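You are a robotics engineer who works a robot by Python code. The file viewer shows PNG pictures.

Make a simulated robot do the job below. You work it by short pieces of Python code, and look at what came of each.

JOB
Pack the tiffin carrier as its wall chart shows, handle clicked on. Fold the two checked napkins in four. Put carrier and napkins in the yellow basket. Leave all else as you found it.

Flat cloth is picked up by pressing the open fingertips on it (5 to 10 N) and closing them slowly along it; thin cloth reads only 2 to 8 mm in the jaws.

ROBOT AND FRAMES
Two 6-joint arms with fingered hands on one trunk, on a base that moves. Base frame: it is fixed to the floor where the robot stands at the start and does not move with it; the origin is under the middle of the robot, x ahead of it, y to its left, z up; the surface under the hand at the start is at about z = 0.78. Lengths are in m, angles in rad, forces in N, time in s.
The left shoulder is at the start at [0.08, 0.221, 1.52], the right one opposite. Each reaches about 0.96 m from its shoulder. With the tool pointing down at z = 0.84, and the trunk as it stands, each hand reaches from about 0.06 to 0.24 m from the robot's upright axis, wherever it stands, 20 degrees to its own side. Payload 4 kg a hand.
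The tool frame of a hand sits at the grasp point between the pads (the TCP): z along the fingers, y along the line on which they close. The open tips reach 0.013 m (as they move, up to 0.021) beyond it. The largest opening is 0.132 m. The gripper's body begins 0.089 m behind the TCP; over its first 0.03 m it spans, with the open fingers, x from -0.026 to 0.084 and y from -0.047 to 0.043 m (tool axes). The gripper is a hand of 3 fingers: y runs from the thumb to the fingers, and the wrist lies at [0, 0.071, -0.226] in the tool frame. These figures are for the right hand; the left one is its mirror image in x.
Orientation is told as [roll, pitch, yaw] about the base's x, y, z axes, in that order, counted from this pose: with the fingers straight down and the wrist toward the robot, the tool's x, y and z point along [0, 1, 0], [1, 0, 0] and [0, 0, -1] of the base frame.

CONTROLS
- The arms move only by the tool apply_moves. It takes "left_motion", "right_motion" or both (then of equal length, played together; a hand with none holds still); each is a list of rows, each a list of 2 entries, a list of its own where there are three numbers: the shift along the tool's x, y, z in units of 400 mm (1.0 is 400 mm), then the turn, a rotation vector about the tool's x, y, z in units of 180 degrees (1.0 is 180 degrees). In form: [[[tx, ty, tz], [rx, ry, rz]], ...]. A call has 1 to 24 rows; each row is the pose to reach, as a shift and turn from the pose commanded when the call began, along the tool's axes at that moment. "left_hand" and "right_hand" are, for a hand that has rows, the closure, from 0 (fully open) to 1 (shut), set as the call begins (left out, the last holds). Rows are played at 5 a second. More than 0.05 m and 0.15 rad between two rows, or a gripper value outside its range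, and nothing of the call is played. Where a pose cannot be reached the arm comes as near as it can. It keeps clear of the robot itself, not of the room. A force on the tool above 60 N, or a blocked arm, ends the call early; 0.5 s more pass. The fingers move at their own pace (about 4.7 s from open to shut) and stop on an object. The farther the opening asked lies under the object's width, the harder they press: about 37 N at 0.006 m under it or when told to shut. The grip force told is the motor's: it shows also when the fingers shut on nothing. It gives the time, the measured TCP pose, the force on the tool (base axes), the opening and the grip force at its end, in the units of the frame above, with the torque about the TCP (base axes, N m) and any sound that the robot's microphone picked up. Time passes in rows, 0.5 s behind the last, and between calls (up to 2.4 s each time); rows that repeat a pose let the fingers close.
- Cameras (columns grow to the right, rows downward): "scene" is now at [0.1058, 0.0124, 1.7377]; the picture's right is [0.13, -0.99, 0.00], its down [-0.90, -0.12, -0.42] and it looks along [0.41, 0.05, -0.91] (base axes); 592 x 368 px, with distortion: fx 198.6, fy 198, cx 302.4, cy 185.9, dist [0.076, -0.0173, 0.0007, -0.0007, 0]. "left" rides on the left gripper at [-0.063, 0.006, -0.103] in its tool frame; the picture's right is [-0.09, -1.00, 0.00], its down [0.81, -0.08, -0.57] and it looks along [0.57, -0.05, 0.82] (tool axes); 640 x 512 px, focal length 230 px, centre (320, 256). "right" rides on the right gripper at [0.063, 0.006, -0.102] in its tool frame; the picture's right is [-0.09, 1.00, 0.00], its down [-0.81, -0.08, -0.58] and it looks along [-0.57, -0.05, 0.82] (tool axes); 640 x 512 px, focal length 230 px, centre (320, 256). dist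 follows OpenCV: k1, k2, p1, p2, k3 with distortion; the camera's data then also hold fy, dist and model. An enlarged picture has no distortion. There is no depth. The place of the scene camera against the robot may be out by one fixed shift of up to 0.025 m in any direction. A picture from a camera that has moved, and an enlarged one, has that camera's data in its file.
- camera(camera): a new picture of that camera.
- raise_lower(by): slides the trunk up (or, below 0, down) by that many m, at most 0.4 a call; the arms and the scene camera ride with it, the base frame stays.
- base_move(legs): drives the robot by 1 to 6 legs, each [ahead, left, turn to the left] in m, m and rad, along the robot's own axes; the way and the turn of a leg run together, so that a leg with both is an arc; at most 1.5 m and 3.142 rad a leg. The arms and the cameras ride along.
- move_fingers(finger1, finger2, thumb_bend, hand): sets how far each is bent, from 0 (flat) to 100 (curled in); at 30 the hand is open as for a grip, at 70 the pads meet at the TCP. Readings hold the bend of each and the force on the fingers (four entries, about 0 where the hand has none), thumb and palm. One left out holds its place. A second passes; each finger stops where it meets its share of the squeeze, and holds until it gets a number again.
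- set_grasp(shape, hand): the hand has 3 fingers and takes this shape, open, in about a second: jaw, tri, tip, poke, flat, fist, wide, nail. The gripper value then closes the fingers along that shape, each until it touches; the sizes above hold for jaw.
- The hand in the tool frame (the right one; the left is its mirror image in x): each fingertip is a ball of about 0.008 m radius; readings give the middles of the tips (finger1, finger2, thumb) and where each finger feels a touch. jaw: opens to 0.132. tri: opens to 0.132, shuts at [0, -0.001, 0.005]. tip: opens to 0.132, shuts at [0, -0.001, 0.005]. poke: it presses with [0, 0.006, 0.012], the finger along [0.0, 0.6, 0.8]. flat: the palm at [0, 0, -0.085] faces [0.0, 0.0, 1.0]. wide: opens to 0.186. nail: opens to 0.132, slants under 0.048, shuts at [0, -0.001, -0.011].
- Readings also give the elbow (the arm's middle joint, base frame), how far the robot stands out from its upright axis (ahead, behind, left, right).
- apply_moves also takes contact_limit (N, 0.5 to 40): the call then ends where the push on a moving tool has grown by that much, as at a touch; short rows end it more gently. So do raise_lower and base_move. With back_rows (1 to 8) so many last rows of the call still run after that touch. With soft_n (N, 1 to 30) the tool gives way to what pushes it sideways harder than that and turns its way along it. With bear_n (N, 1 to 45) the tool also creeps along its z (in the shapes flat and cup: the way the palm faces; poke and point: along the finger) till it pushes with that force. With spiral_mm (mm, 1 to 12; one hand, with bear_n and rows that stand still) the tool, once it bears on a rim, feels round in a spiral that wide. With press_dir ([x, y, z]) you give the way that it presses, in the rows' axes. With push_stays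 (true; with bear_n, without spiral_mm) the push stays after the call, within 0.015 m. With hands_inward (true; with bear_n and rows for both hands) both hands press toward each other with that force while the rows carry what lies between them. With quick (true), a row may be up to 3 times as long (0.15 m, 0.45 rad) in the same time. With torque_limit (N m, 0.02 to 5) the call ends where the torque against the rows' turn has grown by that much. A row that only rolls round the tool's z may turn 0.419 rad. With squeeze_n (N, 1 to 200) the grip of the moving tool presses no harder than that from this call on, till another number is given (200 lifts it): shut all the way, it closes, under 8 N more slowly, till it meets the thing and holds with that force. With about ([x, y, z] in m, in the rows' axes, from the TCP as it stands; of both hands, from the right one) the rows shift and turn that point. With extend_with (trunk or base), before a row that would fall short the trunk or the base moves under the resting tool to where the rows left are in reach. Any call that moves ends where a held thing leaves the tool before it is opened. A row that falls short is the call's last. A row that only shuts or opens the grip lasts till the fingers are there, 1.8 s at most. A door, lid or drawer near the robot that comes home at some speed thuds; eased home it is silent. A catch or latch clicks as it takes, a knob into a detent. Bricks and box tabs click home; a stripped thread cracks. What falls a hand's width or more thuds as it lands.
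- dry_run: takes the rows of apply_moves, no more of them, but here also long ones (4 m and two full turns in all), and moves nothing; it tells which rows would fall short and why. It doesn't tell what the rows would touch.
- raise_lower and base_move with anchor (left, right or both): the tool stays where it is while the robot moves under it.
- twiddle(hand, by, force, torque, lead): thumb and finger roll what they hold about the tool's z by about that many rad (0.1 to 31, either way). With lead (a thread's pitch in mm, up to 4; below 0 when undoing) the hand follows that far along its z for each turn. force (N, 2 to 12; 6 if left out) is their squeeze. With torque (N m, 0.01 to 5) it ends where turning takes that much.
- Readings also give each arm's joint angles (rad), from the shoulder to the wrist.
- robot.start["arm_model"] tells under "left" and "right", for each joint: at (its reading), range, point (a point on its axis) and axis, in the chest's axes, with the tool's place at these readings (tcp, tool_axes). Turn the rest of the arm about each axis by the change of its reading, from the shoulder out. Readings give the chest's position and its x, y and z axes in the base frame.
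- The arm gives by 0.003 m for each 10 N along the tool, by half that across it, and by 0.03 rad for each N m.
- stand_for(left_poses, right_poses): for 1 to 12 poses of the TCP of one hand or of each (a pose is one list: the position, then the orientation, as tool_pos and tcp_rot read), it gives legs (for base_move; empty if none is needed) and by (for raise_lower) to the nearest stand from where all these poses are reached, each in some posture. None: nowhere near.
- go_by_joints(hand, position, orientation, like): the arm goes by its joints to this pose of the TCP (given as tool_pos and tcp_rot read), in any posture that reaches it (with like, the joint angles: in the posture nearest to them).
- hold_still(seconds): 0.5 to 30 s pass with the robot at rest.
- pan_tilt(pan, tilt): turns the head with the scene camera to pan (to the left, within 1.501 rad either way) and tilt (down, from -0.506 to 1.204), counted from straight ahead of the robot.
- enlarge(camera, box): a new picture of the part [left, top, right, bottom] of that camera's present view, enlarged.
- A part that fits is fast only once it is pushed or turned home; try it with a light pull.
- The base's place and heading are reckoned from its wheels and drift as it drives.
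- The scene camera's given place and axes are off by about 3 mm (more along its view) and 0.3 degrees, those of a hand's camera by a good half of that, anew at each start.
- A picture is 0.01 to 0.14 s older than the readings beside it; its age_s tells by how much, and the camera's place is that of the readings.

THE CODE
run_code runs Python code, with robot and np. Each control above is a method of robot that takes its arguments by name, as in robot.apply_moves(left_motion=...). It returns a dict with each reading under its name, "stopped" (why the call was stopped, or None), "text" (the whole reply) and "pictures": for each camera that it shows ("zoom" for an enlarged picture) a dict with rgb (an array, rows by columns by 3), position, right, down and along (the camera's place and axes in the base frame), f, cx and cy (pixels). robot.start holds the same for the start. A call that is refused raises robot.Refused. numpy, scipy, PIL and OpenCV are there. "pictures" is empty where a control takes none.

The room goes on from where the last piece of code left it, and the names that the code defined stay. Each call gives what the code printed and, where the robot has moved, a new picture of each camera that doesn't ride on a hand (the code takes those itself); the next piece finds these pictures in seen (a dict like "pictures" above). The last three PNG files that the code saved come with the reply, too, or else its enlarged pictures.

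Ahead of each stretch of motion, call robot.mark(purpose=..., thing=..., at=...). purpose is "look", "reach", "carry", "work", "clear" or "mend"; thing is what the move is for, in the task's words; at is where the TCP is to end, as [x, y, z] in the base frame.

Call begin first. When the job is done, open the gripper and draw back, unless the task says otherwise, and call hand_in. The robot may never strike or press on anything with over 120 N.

Request:
begin()

```text
The code runs in /workdir/runs/start0.
time_s: 0.0
left_tool_pos: [0.3422, 0.7027, 0.9862]
left_tcp_rot: [0.0, 0.002, 0.0]
left_force: [0.0, 0.0, 0.0]
left_torque: [0.0, 0.0, 0.0]
left_opening: 0.1318
left_grasp_force: 0.0
left_shape: jaw
left_bend: [30.0, 30.0, 30.0]
left_finger forces: [0.0, 0.1, 0.0, 0.0, 0.0, 0.1]
left_fingertips: [[-0.0117, 0.0743, 0.0045], [0.0123, 0.0736, 0.005], [0.0, -0.0751, 0.0044]]
left_joint angles: [0.969, 0.583, 0.0, 1.059, -0.621, -2.0, -1.131]
left_elbow: [0.215, 0.417, 1.228]
right_tool_pos: [0.6411, -0.0606, 0.9847]
right_tcp_rot: [0.0, 0.002, 0.0]
right_force: [0.0, 0.0, 0.0]
right_torque: [0.0, 0.0, 0.0]
right_opening: 0.1318
right_grasp_force: 0.0
right_shape: jaw
right_bend: [30.0, 30.0, 30.0]
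right_finger forces: [0.0, 0.0, 0.0, 0.1, 0.1, 0.0]
right_fingertips: [[0.012, 0.0733, 0.0045], [-0.0116, 0.074, 0.0049], [-0.0006, -0.0748, 0.0039]]
right_joint angles: [-0.246, 0.93, 0.0, 0.414, 0.176, -2.019, 0.267]
right_elbow: [0.394, -0.142, 1.326]
trunk travel left (down, up): [-0.772, 0.068]
robot x, y, heading: [-0.0001, 0.0017, 0.002]
stands out: [0.77, 0.29, 0.76, 0.3]
chest position: [0.0046, 0.0027, 1.5196]
chest axes: [[1.0, 0.0, -0.003], [0.0, 1.0, -0.0018], [0.003, 0.0018, 1.0]]
head pan, tilt: [0.131, 1.136]
at 0 s; pictures: scene
```

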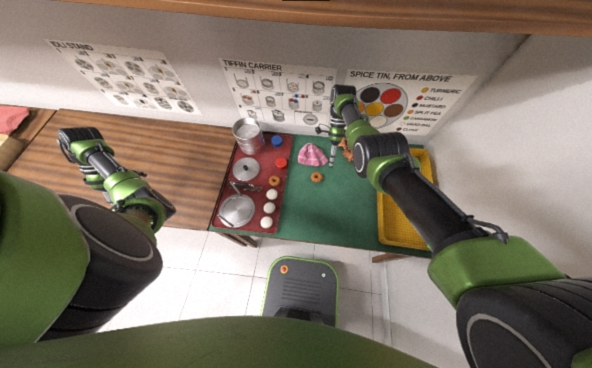

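```python
from PIL import Image
import cv2
def save(p,name,scale=1):
    im=Image.fromarray(p['rgb'] if isinstance(p,dict) else p)
    if scale!=1: im=im.resize((int(im.width*scale),int(im.height*scale)),Image.LANCZOS)
    im.save(name)
print(robot.start.keys())
r=robot.enlarge(camera='scene',box=[210,50,350,140]); save(r['pictures']['zoom'],'a.png'); print(r['text'])
r=robot.enlarge(camera='scene',box=[200,110,350,245]); save(r['pictures']['zoom'],'b.png')
r=robot.enlarge(camera='scene',box=[290,110,450,260]); save(r['pictures']['zoom'],'c.png')
print(r['pictures']['zoom']['rgb'].shape)
```

```text
dict_keys(['stopped', 'text', 'time_s', 'left_tool_pos', 'left_tcp_rot', 'left_force', 'left_torque', 'left_opening', 'left_grasp_force', 'left_shape', 'left_bend', 'left_finger forces', 'left_fingertips', 'left_joint angles', 'left_elbow', 'right_tool_pos', 'right_tcp_rot', 'right_force', 'right_torque', 'right_opening', 'right_grasp_force', 'right_shape', 'right_bend', 'right_finger forces', 'right_fingertips', 'right_joint angles', 'right_elbow', 'trunk travel left (down, up)', 'robot x, y, heading', 'stands out', 'chest position', 'chest axes', 'head pan, tilt', 'pictures', 'arm_model'])
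4.28 times; it has an f, cx and cy of its own
(373, 592, 3)
at 0 s; pictures: a.png, b.png, c.png
```

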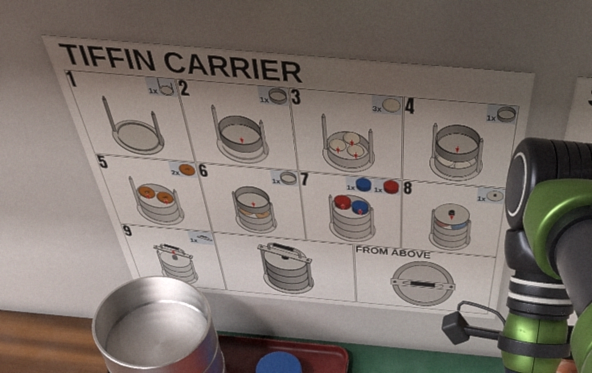

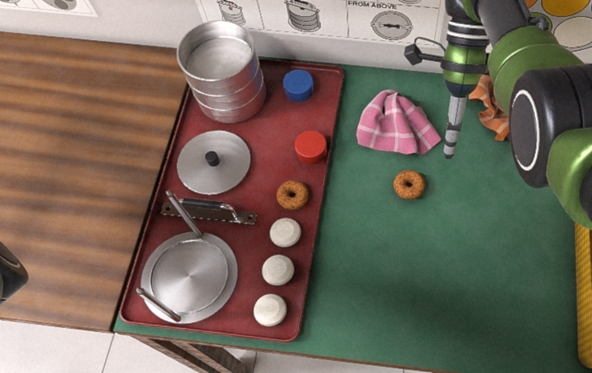

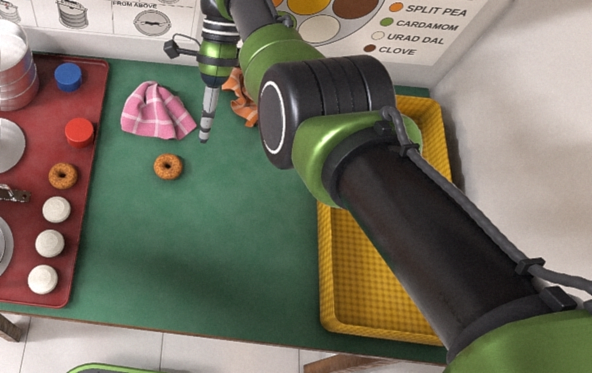

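```python
r=robot.enlarge(camera='scene',box=[218,62,280,102]); save(r['pictures']['zoom'],'a.png',2); print(r['text'])
r=robot.enlarge(camera='scene',box=[272,64,338,108]); save(r['pictures']['zoom'],'b.png',2)
r=robot.enlarge(camera='scene',box=[232,90,330,135]); save(r['pictures']['zoom'],'c.png',2)
```

```text
9.59 times; it has an f, cx and cy of its own
at 0 s; pictures: a.png, b.png, c.png
```

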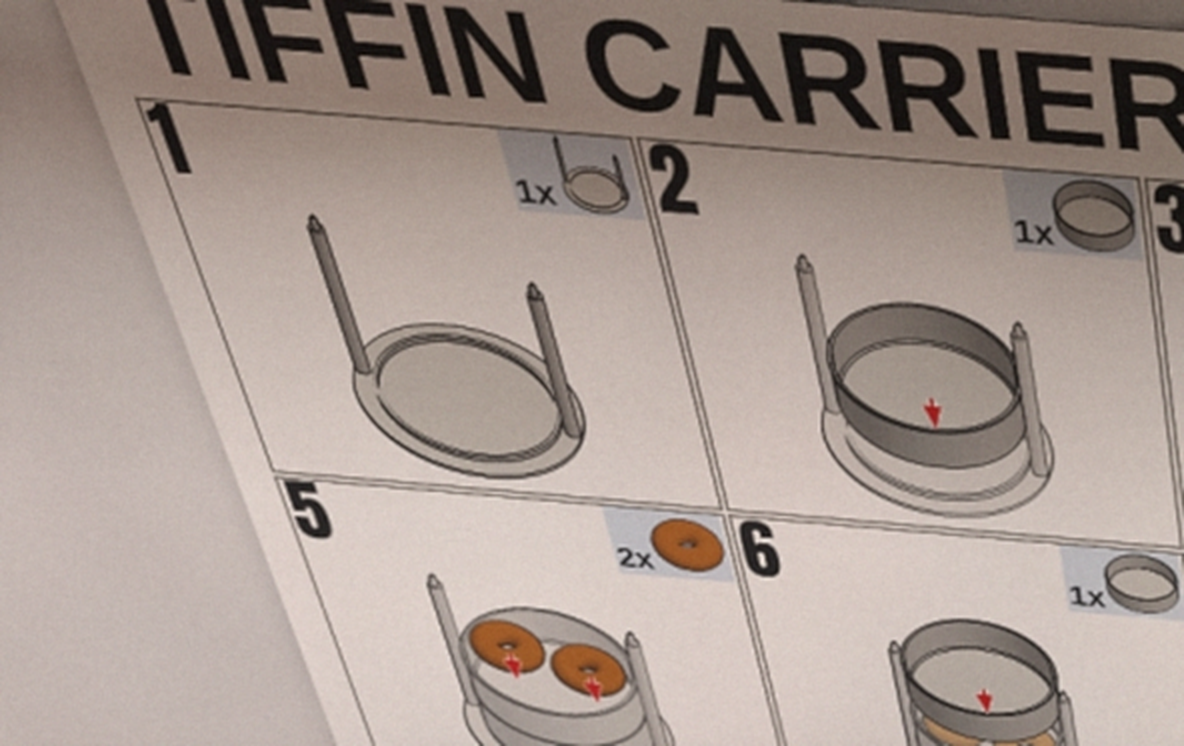

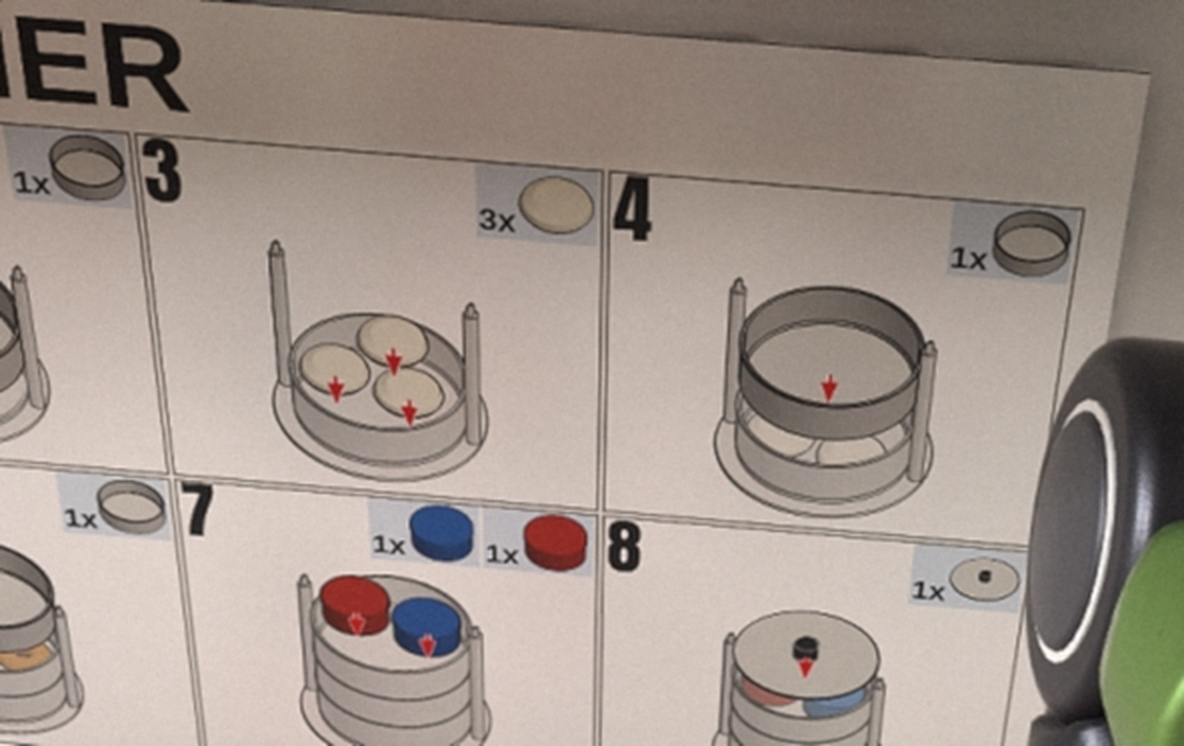

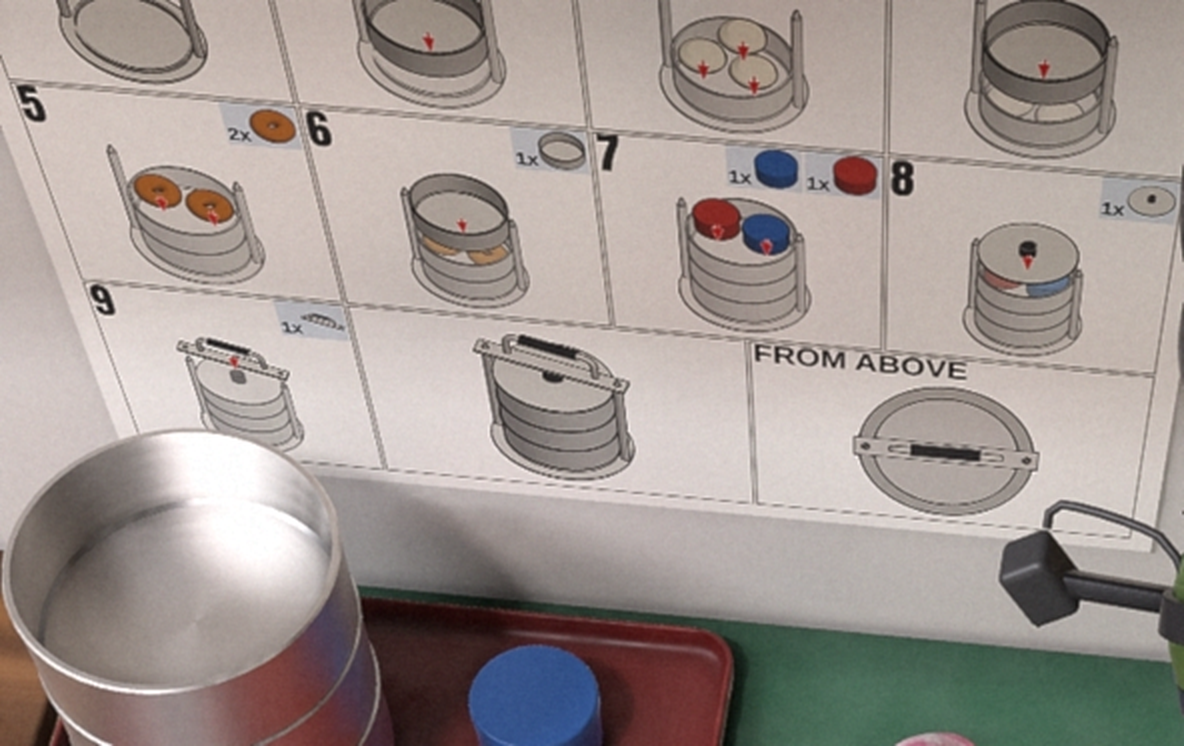

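```python
r=robot.camera(camera='right'); pr=r['pictures']['right']; save(pr,'a.png',2); print(r['text']); print({k:v for k,v in pr.items() if k!='rgb'})
r=robot.camera(camera='left'); pl=r['pictures']['left']; save(pl,'b.png')
r=robot.camera(camera='scene'); ps=r['pictures']['scene']; save(ps,'c.png',2);print({k:v for k,v in ps.items() if k!='rgb'})
print(robot.start['arm_model'])
```

```text
taken
{'position': array([0.6473, 0.0023, 1.0878]), 'right': array([ 0.9958, -0.0915, -0.0031]), 'down': array([-0.073 , -0.8136,  0.5768]), 'along': array([-0.0553, -0.5741, -0.8169]), 'f': 230.3, 'cx': 320.0, 'cy': 256.0, 'age_s': 0.027}
{'position': array([0.1058, 0.0124, 1.7377]), 'right': array([ 0.1307, -0.9914,  0.0013]), 'down': array([-0.9004, -0.1193, -0.4184]), 'along': array([ 0.4149,  0.0535, -0.9083]), 'f': 198.6, 'cx': 302.4, 'cy': 185.9, 'fy': 198.0, 'dist': array([ 0.076 , -0.0173,  0.0007, -0.0007,  0.    ]), 'model': 'radial', 'age_s': 0.031}
{'left': {'at': [0.96918, 0.58294, 0.0, 1.05994, -0.62116, -2.00032, -1.1301], 'range': [[-1.8675, 1.8675], [-1.15192, 2.16421], [0.0, 0.0], [0.03491, 2.56563], [-2.86234, 2.86234], [-2.00713, 2.00713], [-3.00197, 3.00197]], 'point': [[0.0751, 0.218, 0.1044], [0.0754, 0.2182, 0.0008], [0.1107, 0.2694, -0.093], [0.2111, 0.415, -0.2907], [0.2745, 0.5073, -0.3203], [0.4057, 0.6985, -0.3028], [0.361, 0.6986, -0.3566]], 'axis': [[-0.003, -0.0018, 1.0], [0.8244, -0.566, 0.0015], [0.0, 0.0, 0.0], [0.8244, -0.566, 0.0015], [-0.5643, -0.8221, -0.0752], [0.6959, -0.4247, -0.5792], [0.6388, -0.0024, 0.7693]], 'slides': [False, False, False, False, False, False, False], 'tcp': [0.3362, 0.6992, -0.5288], 'tool_axes': [[0.0, 1.0, 0.0031], [1.0, 0.0, 0.0051], [0.0051, 0.0031, -1.0]]}, 'right': {'at': [-0.24662, 0.93061, 0.0, 0.41347, 0.17593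, -2.01935, 0.26704], 'range': [[-1.8675, 1.8675], [-1.15192, 2.16421], [0.0, 0.0], [0.03491, 2.56563], [-2.86234, 2.86234], [-2.00713, 2.00713], [-3.00197, 3.00197]], 'point': [[0.0751, -0.2237, 0.1036], [0.0754, -0.2235, 0.0], [0.1631, -0.2014, -0.0669], [0.3896, -0.1442, -0.1925], [0.4849, -0.1201, -0.2537], [0.7048, -0.0647, -0.3052], [0.6601, -0.0645, -0.3591]], 'axis': [[0.003, 0.0018, -1.0], [0.2442, -0.9697, -0.001], [0.0, 0.0, 0.0], [0.2442, -0.9697, -0.001], [0.9456, 0.2383, -0.2215], [0.2028, -0.9641, -0.1716], [-0.6393, 0.0024, -0.769]], 'slides': [False, False, False, False, False, False, False], 'tcp': [0.6352, -0.064, -0.5312], 'tool_axes': [[0.0002, 1.0, 0.003], [1.0, -0.0002, 0.0045], [0.0045, 0.0029, -1.0]]}}
at 0 s; pictures: a.png, b.png, c.png
```

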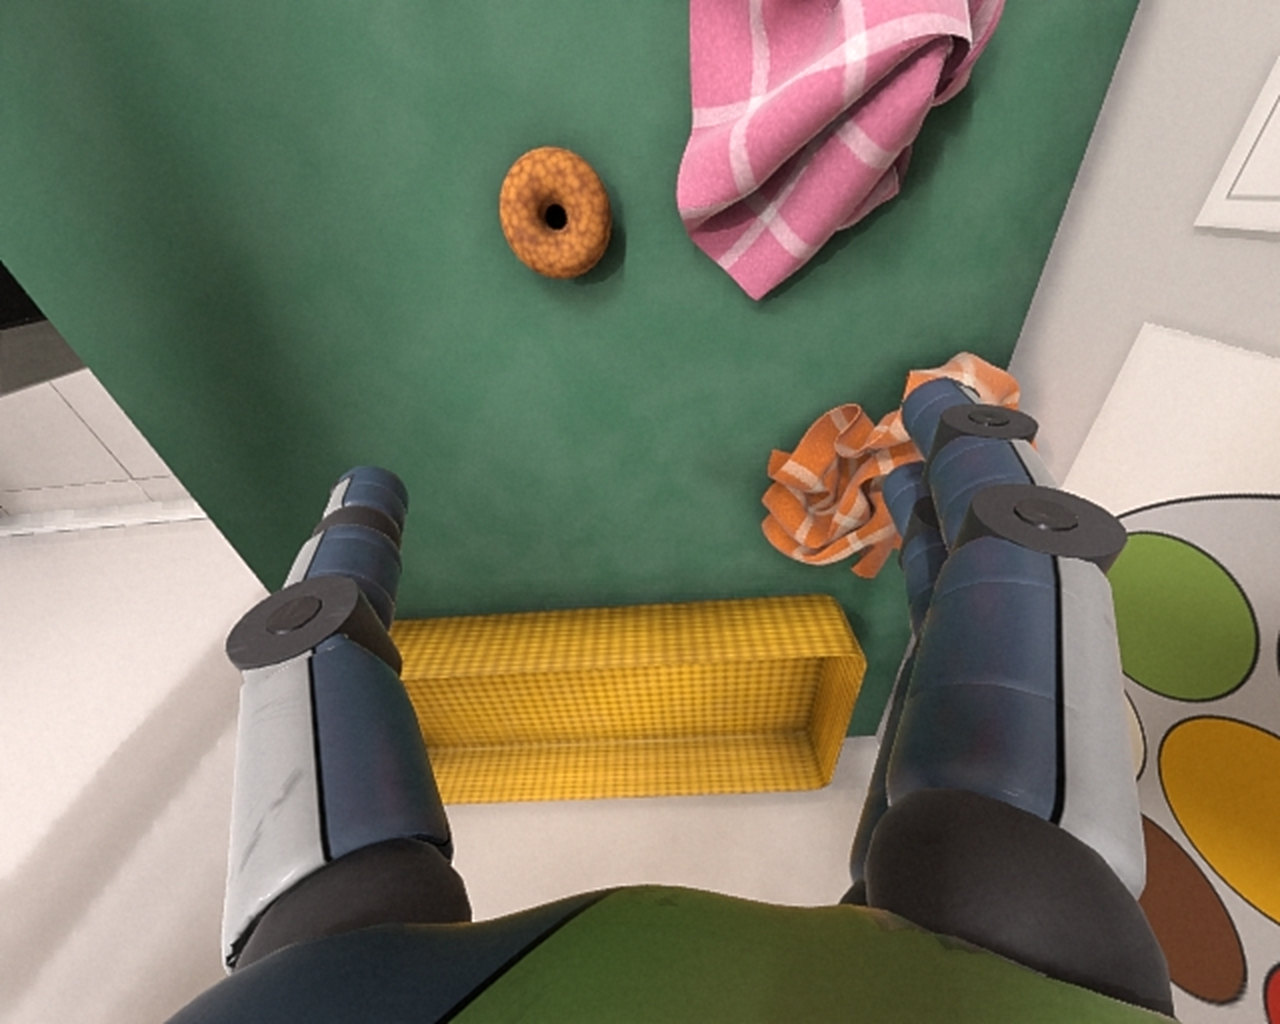

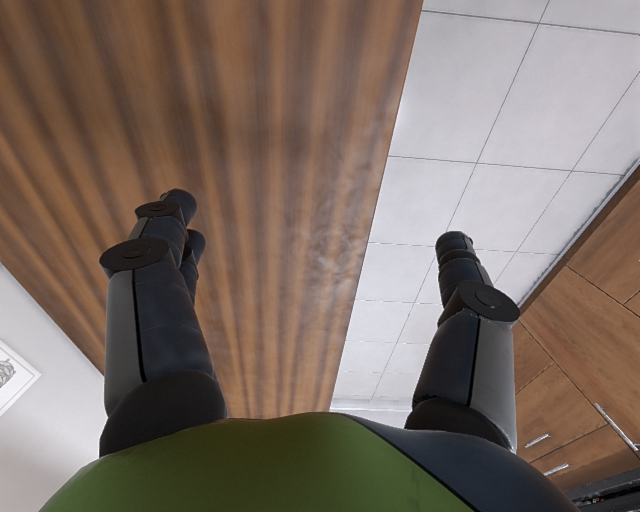

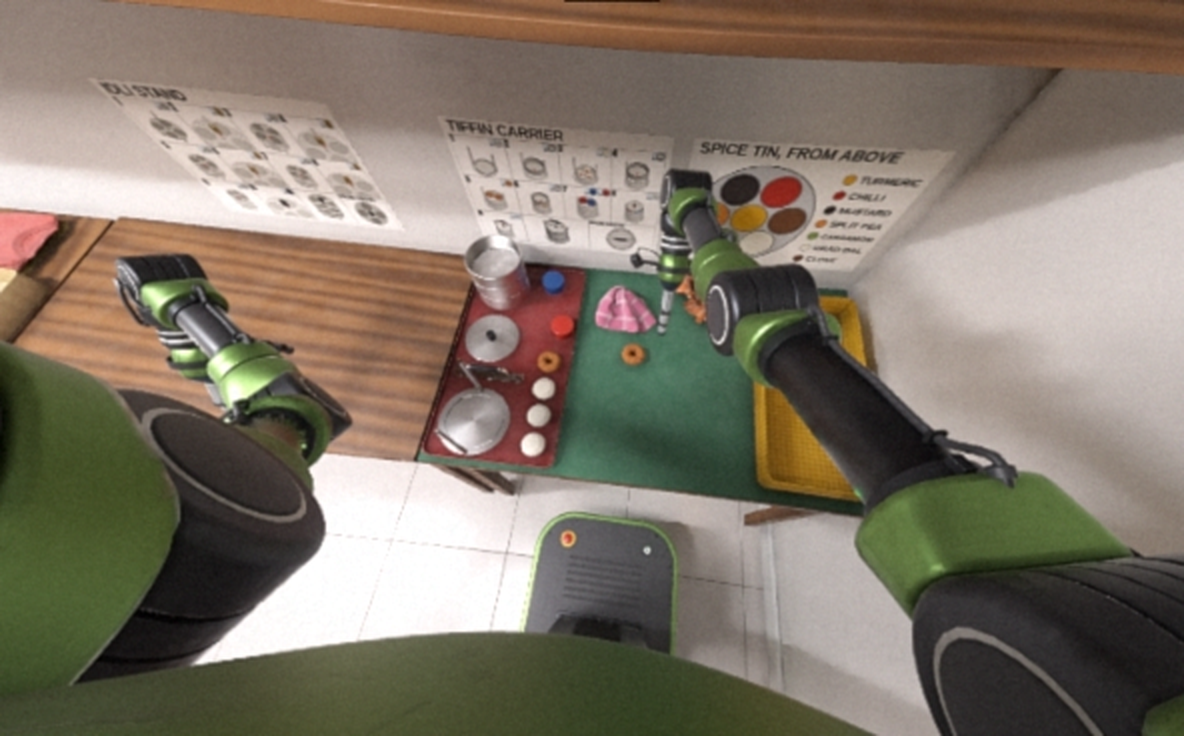

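```python
from scipy.spatial.transform import Rotation as Rot
from PIL import ImageDraw
np.set_printoptions(precision=4,suppress=True)
def ray(p,u,v):
    f=p['f'];fy=p.get('fy',f)
    if 'dist' in p and p['dist'] is not None:
        K=np.array([[f,0,p['cx']],[0,fy,p['cy']],[0,0,1]])
        x,y=cv2.undistortPointsIter(np.array([[[u,v]]],float),K,np.array(p['dist']),None,None,(cv2.TERM_CRITERIA_COUNT,50,0))[0,0]
    else: x,y=(u-p['cx'])/f,(v-p['cy'])/fy
    d=np.array(p['along'])+x*np.array(p['right'])+y*np.array(p['down'])
    return np.array(p['position']),d/np.linalg.norm(d)
def onz(p,u,v,z):
    o,d=ray(p,u,v); return o+d*(z-o[2])/d[2]
def proj(p,P):
    P=np.atleast_2d(P)-np.array(p['position'])
    c=np.stack([P@p['right'],P@p['down'],P@p['along']],1)
    x,y=c[:,0]/c[:,2],c[:,1]/c[:,2]
    if 'dist' in p and p['dist'] is not None:
        k1,k2,p1,p2,k3=p['dist']; r2=x*x+y*y; k=1+k1*r2+k2*r2*r2+k3*r2**3
        x,y=x*k+2*p1*x*y+p2*(r2+2*x*x),y*k+p1*(r2+2*y*y)+2*p2*x*y
    return np.stack([x*p['f']+p['cx'],y*p.get('fy',p['f'])+p['cy']],1)
def tri(obs):
    A=np.zeros((3,3));b=np.zeros(3);rs=[]
    for p,u,v in obs:
        o,d=ray(p,u,v);M=np.eye(3)-np.outer(d,d);A+=M;b+=M@o;rs.append((o,M))
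    X=np.linalg.solve(A,b)
    return X,[round(float(np.linalg.norm(M@(X-o))),4) for o,M in rs]
def zoom(cam,box,name=None,scale=2):
    z=robot.enlarge(camera=cam,box=list(box))['pictures']['zoom']
    if name: save(z,name,scale)
    return z
def snap(cam,name=None,scale=2):
    z=robot.camera(camera=cam)['pictures'][cam]
    if name: save(z,name,scale)
    return z
z1=zoom('scene',[205,170,300,240],'a.png')
z2=zoom('scene',[215,112,310,190],'b.png')
z3=zoom('scene',[285,125,380,195],'c.png')
for z in (z1,z2,z3): print({k:v for k,v in z.items() if k!='rgb'},z['rgb'].shape)
```

```text
{'position': array([0.1058, 0.0124, 1.7377]), 'right': array([ 0.1307, -0.9914,  0.0013]), 'down': array([-0.9004, -0.1193, -0.4184]), 'along': array([ 0.4149,  0.0535, -0.9083]), 'f': 1060.5, 'cx': 557.6, 'cy': 85.0, 'age_s': 0.031} (373, 592, 3)
{'position': array([0.1058, 0.0124, 1.7377]), 'right': array([ 0.1307, -0.9914,  0.0013]), 'down': array([-0.9004, -0.1193, -0.4184]), 'along': array([ 0.4149,  0.0535, -0.9083]), 'f': 955.6, 'cx': 484.9, 'cy': 353.2, 'age_s': 0.031} (373, 592, 3)
{'position': array([0.1058, 0.0124, 1.7377]), 'right': array([ 0.1307, -0.9914,  0.0013]), 'down': array([-0.9004, -0.1193, -0.4184]), 'along': array([ 0.4149,  0.0535, -0.9083]), 'f': 1062.8, 'cx': 137.0, 'cy': 324.3, 'age_s': 0.031} (373, 592, 3)
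at 0 s; pictures: a.png, b.png, c.png
```

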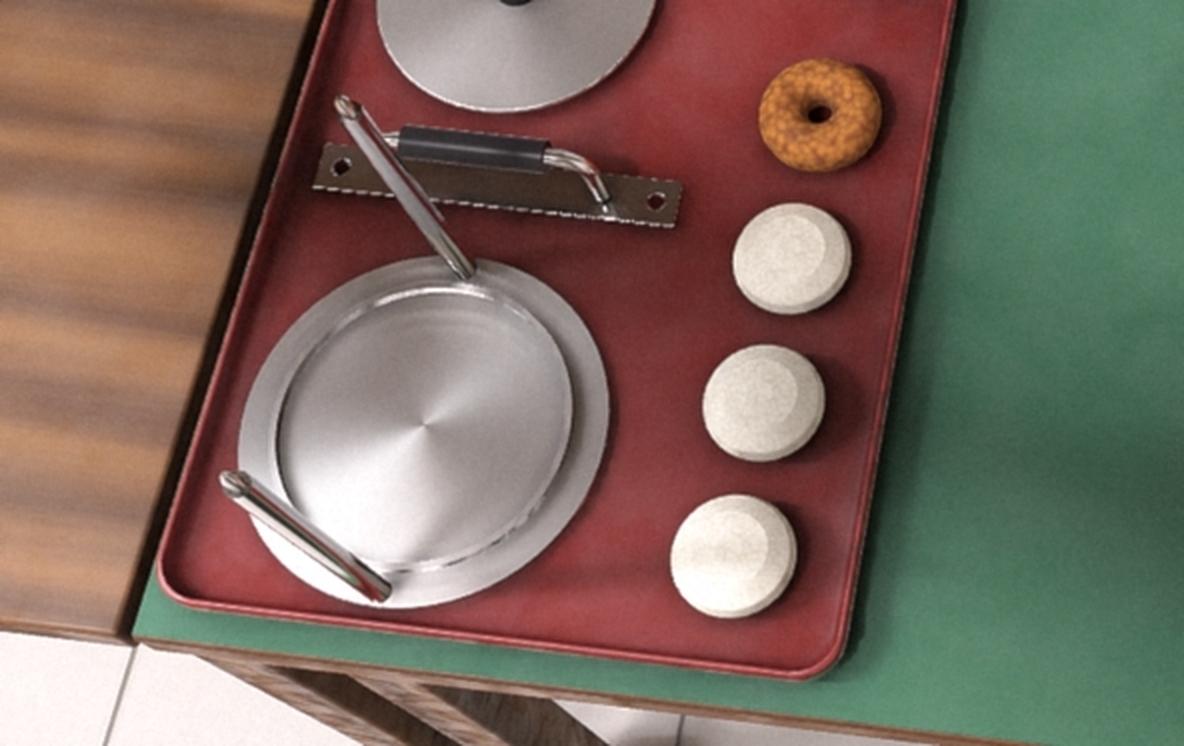

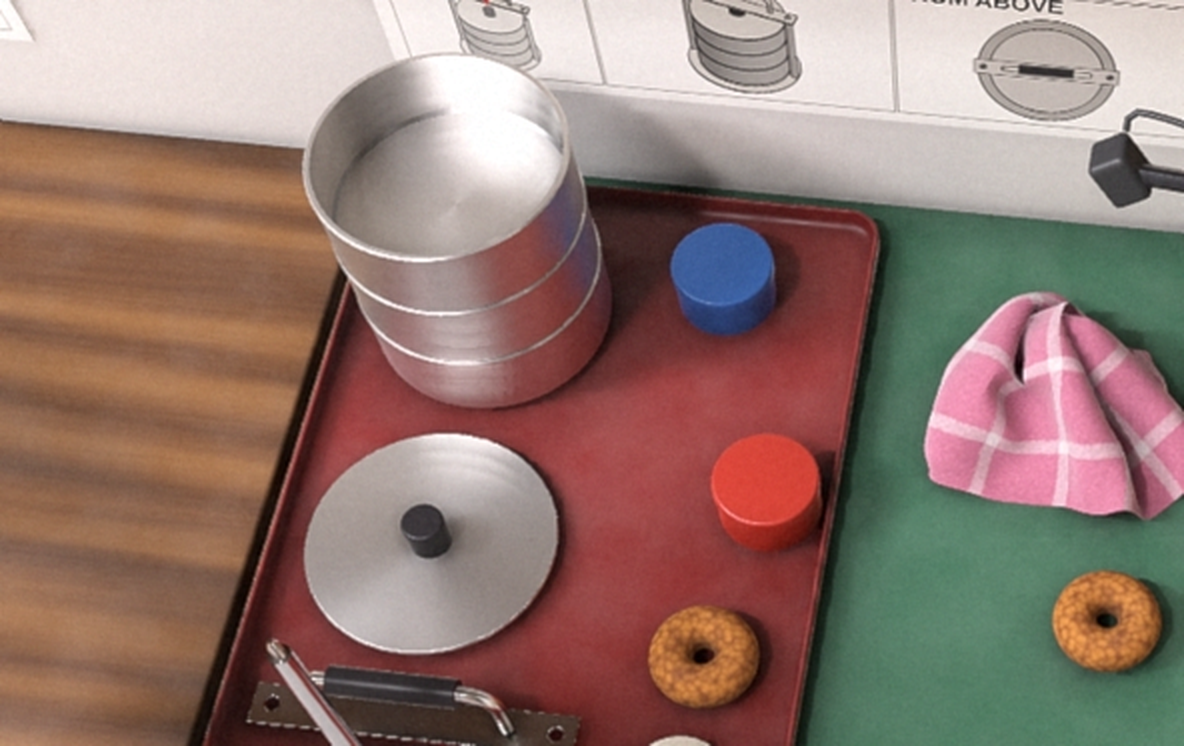

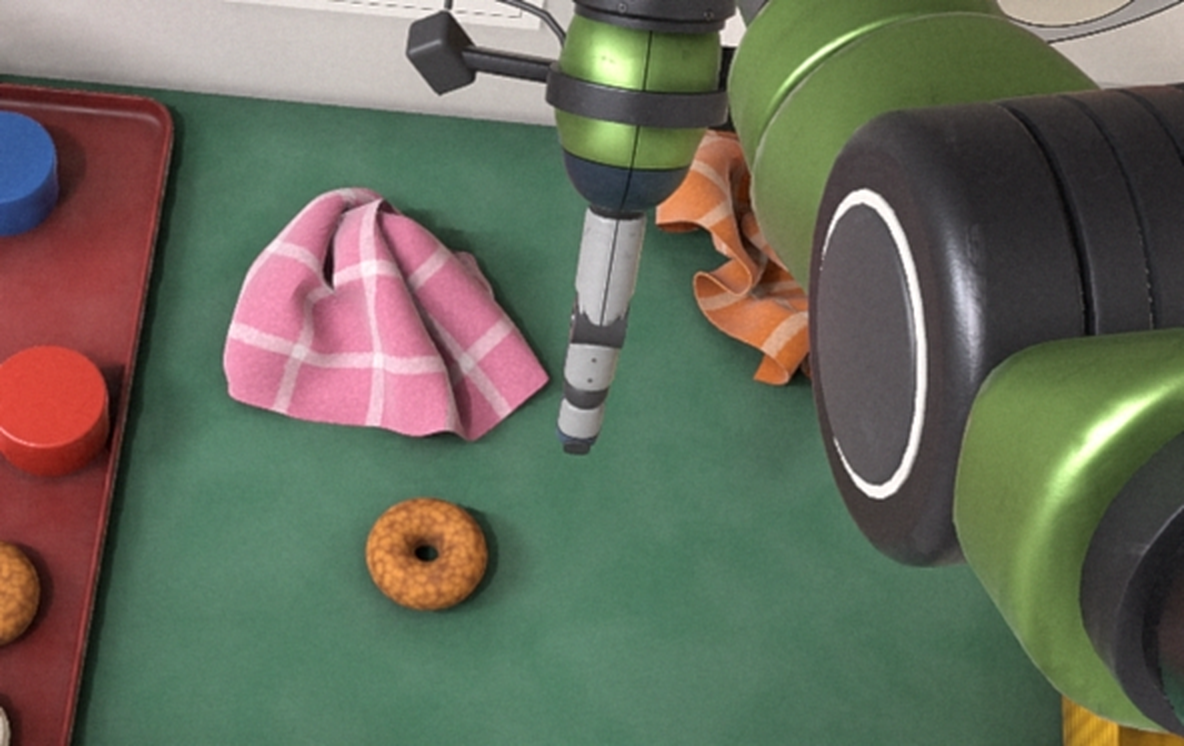

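```python
def P2(p,u,v,z): return onz(p,u/2-0.25,v/2-0.25,z)
print('vada',P2(pr,555,213,0.795),P2(z3,426,551,0.795), tri([(pr,277.3,106.3),(z3,213,275.5)]))
print('corner',P2(pr,757,299,0.782),P2(z3,549,380,0.782), tri([(pr,378.3,149.3),(z3,274.3,190)]))
print('thumb',proj(z3,[0.6411-0.0748,-0.0612,0.981])*2, 'cam',proj(z3,[0.6473,0.0023,1.0878])*2)
print('table back',P2(pr,1140,0,0.78),P2(pr,1010,365,0.78),P2(z3,180,92,0.78),P2(z3,550,125,0.78))
print('table front',P2(pr,0,260,0.78),P2(pr,265,585,0.78),P2(z1,133,636,0.78),P2(z1,1150,742,0.78))
print('basket near bottom',P2(pr,400,620,0.78),P2(pr,830,597,0.78))
zt=0.785
for n,p,u,v,z in [('basec',z1,425,425,zt+.004),('postA',z1,465,271,zt+.004),('postB',z1,380,591,zt+.004),('base l',z1,238,440,zt+.004),('base r',z1,609,410,zt+.004),
 ('holeL',z1,341,166,zt+.003),('holeR',z1,656,201,zt+.003),('idli1',z1,792,258,zt+.012),('idli2',z1,764,403,zt+.012),('idli3',z1,734,556,zt+.012),('vada',z1,820,114,zt+.012),
 ('vada l',z1,759,114,zt+.012),('vada r',z1,881,114,zt+.012),('idli l',z1,703,403,zt+.012),('idli r',z1,825,403,zt+.012),
 ('lid',z2,431,543,zt+.004),('lid l',z2,305,548,zt+.004),('lid r',z2,559,535,zt+.004),('red',z2,765,484,zt+.03),('blue',z2,723,265,zt+.03),('blue l',z2,671,265,zt+.03),('blue r',z2,775,265,zt+.03),
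 ('tray fl',z1,160,600,.795),('tray fr',z1,835,680,.795),('tray br',z2,880,215,.795),('stackbot front',z2,490,407,zt),('stackbot r',z2,610,305,zt)]:
    print(n,P2(p,u,v,z))
```

```text
vada [ 0.5999 -0.0046  0.795 ] [0.5998 0.     0.795 ] (array([ 0.5999, -0.0025,  0.7944]), [0.0022, 0.0022])
corner [ 0.7122 -0.0597  0.782 ] [ 0.7157 -0.054   0.782 ] (array([ 0.7091, -0.0553,  0.7934]), [0.0022, 0.0022])
thumb [[595.2842 431.6475]] cam [[482.6428  88.9203]]
table back [0.8801 0.0511 0.78  ] [ 0.8824 -0.1163  0.78  ] [0.8793 0.1669 0.78  ] [ 0.8837 -0.0418  0.78  ]
table front [0.2655 0.0021 0.78  ] [ 0.2736 -0.2647  0.78  ] [0.2558 0.4781 0.78  ] [0.2694 0.0174 0.78  ]
basket near bottom [ 0.3795 -0.3216  0.78  ] [ 0.7946 -0.3265  0.78  ]
basec [0.3673 0.3706 0.789 ]
postA [0.4452 0.372  0.789 ]
postB [0.2886 0.3699 0.789 ]
base l [0.3488 0.4548 0.789 ]
base r [0.3857 0.2872 0.789 ]
holeL [0.4919 0.4474 0.788 ]
holeR [0.4938 0.2893 0.788 ]
idli1 [0.4694 0.2155 0.797 ]
idli2 [0.3961 0.2143 0.797 ]
idli3 [0.3234 0.2133 0.797 ]
vada [0.5468 0.2167 0.797 ]
vada l [0.5428 0.2466 0.797 ]
vada r [0.5508 0.1868 0.797 ]
idli l [0.3924 0.2424 0.797 ]
idli r [0.3998 0.1862 0.797 ]
lid [0.6006 0.3858 0.789 ]
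lid l [0.5881 0.4559 0.789 ]
lid r [0.6153 0.3148 0.789 ]
red [0.6488 0.1991 0.815 ]
blue [0.7948 0.2504 0.815 ]
blue l [0.7908 0.281  0.815 ]
blue r [0.7989 0.2197 0.815 ]
tray fl [0.2706 0.4641 0.795 ]
tray fr [0.2752 0.1582 0.795 ]
tray br [0.8599 0.1667 0.795 ]
stackbot front [0.6973 0.3756 0.785 ]
stackbot r [0.7787 0.3206 0.785 ]
at 0 s; pictures: none, as the robot has not moved
```

```python
from scipy.optimize import least_squares
R0=np.array([[0,1,0],[1,0,0],[0,0,-1.]]).T
def RfromRPY(rpy): return Rot.from_euler('xyz',rpy).as_matrix()@R0
def RPY(R): return Rot.from_matrix(R@R0.T).as_euler('xyz')
def Ry(yaw_deg,tilt_deg=0,tilt_dir=0):
    # yaw about z; then lean: fingers point toward azimuth tilt_dir by tilt_deg
    R=Rot.from_euler('z',yaw_deg,degrees=True).as_matrix()@R0
    a=np.radians(tilt_dir); ax=np.array([np.sin(a),-np.cos(a),0])
    return Rot.from_rotvec(ax*np.radians(tilt_deg)).as_matrix()@R
AM=robot.start['arm_model']
IDX=[0,1,3,4,5,6]
def rod(ax,t):
    ax=ax/np.linalg.norm(ax);K=np.array([[0,-ax[2],ax[1]],[ax[2],0,-ax[0]],[-ax[1],ax[0],0]])
    return np.eye(3)+np.sin(t)*K+(1-np.cos(t))*K@K
AMn={h:{k:np.array(v,float) for k,v in AM[h].items()} for h in AM}
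for h in AMn:
    U,_,Vt=np.linalg.svd(AMn[h]['tool_axes'].T); AMn[h]['Rt']=U@Vt
def fk(h,q,chest,full=False):
    m=AMn[h];R=np.eye(3);t=np.zeros(3);pts=[];axs=[]
    for k,i in enumerate(IDX):
        pts.append(R@m['point'][i]+t);axs.append(R@m['axis'][i])
        Ri=rod(m['axis'][i],q[k]-m['at'][i]);ti=m['point'][i]-Ri@m['point'][i]
        t=R@ti+t;R=R@Ri
    cp,cR=chest
    p=cp+cR@(R@m['tcp']+t);Rt=cR@R@m['Rt']
    if full: return p,Rt,np.array([cp+cR@x for x in pts]),np.array([cR@a for a in axs])
    return p,Rt
def ik(h,p,R,q0,chest,lim=True):
    m=AMn[h];lo=m['range'][IDX,0];hi=m['range'][IDX,1];q=np.array(q0,float)
    for it in range(60):
        pp,RR,pts,axs=fk(h,q,chest,True)
        e=np.r_[p-pp,0.3*Rot.from_matrix(R@RR.T).as_rotvec()]
        if np.linalg.norm(e)<2e-4: break
        J=np.vstack([np.cross(axs,pp-pts).T,0.3*axs.T])
        dq=J.T@np.linalg.solve(J@J.T+1e-4*np.eye(6),e)
        dq*=min(1,0.4/np.abs(dq).max())
        q=q+dq
        if lim:q=np.clip(q,lo,hi)
    return q,np.linalg.norm(e),np.minimum(q-lo,hi-q).min()
S=robot.start
def chest_of(r): return np.array(r['chest position']),np.array(r['chest axes']).T
def q_of(r,h): return np.array(r[h+'_joint angles'])[IDX]
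ch=chest_of(S)
for h in('left','right'): print(fk(h,q_of(S,h),ch,True)[:3])
print(RfromRPY([0,0.002,0]))
def best(h,p,R,chest):
    out=[]
    for q4,q5,q6 in [(0,-1.3,0),(0,-1,2.5),(0,-1,-2.5),(1,-1.3,1.5),(-1,-1.3,-1.5),(1,-1.3,-1.5),(-1,-1.3,1.5)]:
        q,e,mg=ik(h,np.array(p),R,[0,0.5,1.0,q4,q5,q6],chest)
        if e<1e-3 and q[4]<0: out.append((mg,q))
    return max(out,key=lambda x:x[0]) if out else None
for dz in (0,-0.1,-0.2):
  c=(ch[0]+[0,0,dz],ch[1])
  print('dz',dz)
  for h,p in [('left',(0.367,0.37,0.81)),('left',(0.765,0.385,0.82)),('left',(0.4,0.21,0.79)),('left',(0.79,0.25,0.8)),('left',(0.6,0,0.79)),('right',(0.75,-0.15,0.79)),('right',(0.4,-0.1,0.79))]:
    s=''
    for yaw in range(-180,180,30):
        b=best(h,p,Ry(yaw),c); s+=' %4d:%s'%(yaw,'%.2f'%b[0] if b else ' -- ')
    print(h[0],p,s)
```

```text
(array([0.3393, 0.7007, 0.9883]), array([[ 0.0011,  1.    ,  0.0019],
       [ 1.    , -0.0011,  0.0001],
       [ 0.0001,  0.0019, -1.    ]]), array([[0.08  , 0.2209, 1.6234],
       [0.08  , 0.2209, 1.5198],
       [0.2149, 0.4172, 1.2275],
       [0.2782, 0.5094, 1.1975],
       [0.4095, 0.7006, 1.214 ],
       [0.3646, 0.7006, 1.1604]]))
(array([ 0.6382, -0.0626,  0.9864]), array([[ 0.0009,  1.    ,  0.0017],
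       [ 1.    , -0.0009,  0.0013],
       [ 0.0013,  0.0017, -1.    ]]), array([[ 0.08  , -0.2208,  1.6234],
       [ 0.08  , -0.2208,  1.5198],
       [ 0.3936, -0.1421,  1.326 ],
       [ 0.4887, -0.1181,  1.2645],
       [ 0.7085, -0.063 ,  1.2122],
       [ 0.6636, -0.0628,  1.1584]]))
[[ 0.     1.    -0.002]
 [ 1.     0.     0.   ]
 [ 0.    -0.002 -1.   ]]
dz 0
l (0.367, 0.37, 0.81)  -180:0.72 -150: --  -120:0.84  -90:0.77  -60:0.43  -30:0.18    0:0.01   30: --    60:0.03   90:0.21  120:0.49  150:0.83
l (0.765, 0.385, 0.82)  -180: --  -150: --  -120: --   -90: --   -60: --   -30: --     0: --    30: --    60: --    90: --   120: --   150: -- 
l (0.4, 0.21, 0.79)  -180: --  -150:0.88 -120:0.82  -90:0.49  -60:0.23  -30:0.08    0:0.03   30:0.09   60:0.26   90:0.53  120:0.87  150:0.78
l (0.79, 0.25, 0.8)  -180: --  -150: --  -120: --   -90: --   -60: --   -30: --     0: --    30: --    60: --    90: --   120: --   150: -- 
l (0.6, 0, 0.79)  -180:0.52 -150: --  -120: --   -90: --   -60: --   -30: --     0: --    30: --    60: --    90: --   120:0.38  150:0.17
r (0.75, -0.15, 0.79)  -180: --  -150: --  -120: --   -90: --   -60: --   -30: --     0: --    30: --    60: --    90: --   120: --   150: -- 
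r (0.4, -0.1, 0.79)  -180:0.57 -150:0.20 -120:0.98  -90:0.74  -60:0.43  -30:0.20    0:0.07   30:0.05   60:0.14   90:0.33  120:0.61  150:0.96
dz -0.1
l (0.367, 0.37, 0.81)  -180:0.56 -150: --  -120:0.62  -90:0.54  -60:0.20  -30: --     0: --    30: --    60: --    90: --   120:0.26  150:0.60
l (0.765, 0.385, 0.82)  -180: --  -150: --  -120: --   -90: --   -60: --   -30: --     0: --    30: --    60: --    90: --   120: --   150: -- 
l (0.4, 0.21, 0.79)  -180: --  -150:0.68 -120:0.59  -90:0.25  -60: --   -30: --     0: --    30: --    60:0.00   90:0.29  120:0.64  150:0.61
l (0.79, 0.25, 0.8)  -180: --  -150: --  -120: --   -90: --   -60: --   -30: --     0: --    30: --    60: --    90: --   120: --   150: -- 
l (0.6, 0, 0.79)  -180:0.47 -150:0.87 -120:0.60  -90:0.29  -60: --   -30: --     0: --    30: --    60:0.50   90:0.74  120:0.78  150:0.05
r (0.75, -0.15, 0.79)  -180: --  -150: --  -120: --   -90: --   -60: --   -30: --     0: --    30: --    60: --    90: --   120: --   150: -- 
r (0.4, -0.1, 0.79)  -180:0.42 -150:0.12 -120:0.74  -90:0.51  -60:0.19  -30: --     0: --    30: --    60: --    90:0.08  120:0.38  150:0.73
dz -0.2
l (0.367, 0.37, 0.81)  -180:0.34 -150: --  -120:0.35  -90:0.31  -60: --   -30: --     0: --    30: --    60: --    90: --   120:0.04  150:0.37
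l (0.765, 0.385, 0.82)  -180:0.20 -150:0.27 -120:0.48  -90: --   -60: --   -30: --     0: --    30: --    60: --    90: --   120: --   150:0.53
l (0.4, 0.21, 0.79)  -180: --  -150:0.39 -120:0.36  -90:0.03  -60: --   -30: --     0: --    30: --    60: --    90:0.07  120:0.41  150:0.39
l (0.79, 0.25, 0.8)  -180: --  -150:0.49 -120: --   -90: --   -60: --   -30: --     0: --    30: --    60: --    90: --   120: --   150:0.43
l (0.6, 0, 0.79)  -180:0.35 -150:0.62 -120:0.34  -90:0.09  -60: --   -30: --     0: --    30: --    60:0.21   90:0.49  120:0.62  150:0.01
r (0.75, -0.15, 0.79)  -180:0.01 -150:0.44 -120:0.62  -90: --   -60: --   -30: --     0: --    30: --    60: --    90: --   120:0.42  150:0.71
r (0.4, -0.1, 0.79)  -180:0.31 -150:0.07 -120:0.46  -90:0.29  -60: --   -30: --     0: --    30: --    60: --    90: --   120:0.16  150:0.48
at 0 s; pictures: none, as the robot has not moved
```

```python
def height_at(p,u,v,xy):
    o,d=ray(p,u/2-.25,v/2-.25); t=np.dot(np.array(xy)-o[:2],d[:2])/np.dot(d[:2],d[:2]); return o+t*d
print('postA top',height_at(z1,341,99,(0.445,0.372)),'postB top',height_at(z1,224,478,(0.2886,0.370)))
def circfit(P):
    P=np.array(P)[:,:2];A=np.c_[2*P,np.ones(len(P))];s=np.linalg.lstsq(A,(P**2).sum(1),rcond=None)[0];r=np.sqrt(s[2]+s[0]**2+s[1]**2)
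    return s[:2],r,np.abs(np.linalg.norm(P-s[:2],axis=1)-r).max()
za=zoom('scene',[222,114,274,160],'a.png')
zb=zoom('scene',[222,172,272,202],'b.png')
zc=zoom('scene',[365,135,460,260],'c.png')
for z in (0.3,0.25): print('base',P2(ps,600,513,z),P2(ps,600,620,z),P2(ps,530,560,z),P2(ps,678,560,z))
print('legs',P2(ps,510,492,0),P2(ps,748,520,0),P2(ps,775,560,0))
```

```text
postA top [0.4458 0.3713 0.9726] postB top [0.2872 0.3707 0.9709]
base [0.2371 0.0458 0.3   ] [-0.0612  0.0043  0.3   ] [0.0692 0.25   0.3   ] [ 0.1311 -0.2228  0.3   ]
base [0.2417 0.047  0.25  ] [-0.067   0.0041  0.25  ] [0.0679 0.2583 0.25  ] [ 0.132 -0.231  0.25 ]
legs [0.299  0.4376 0.    ] [ 0.3211 -0.5445  0.    ] [ 0.1909 -0.6416  0.    ]
at 0 s; pictures: a.png, b.png, c.png
```

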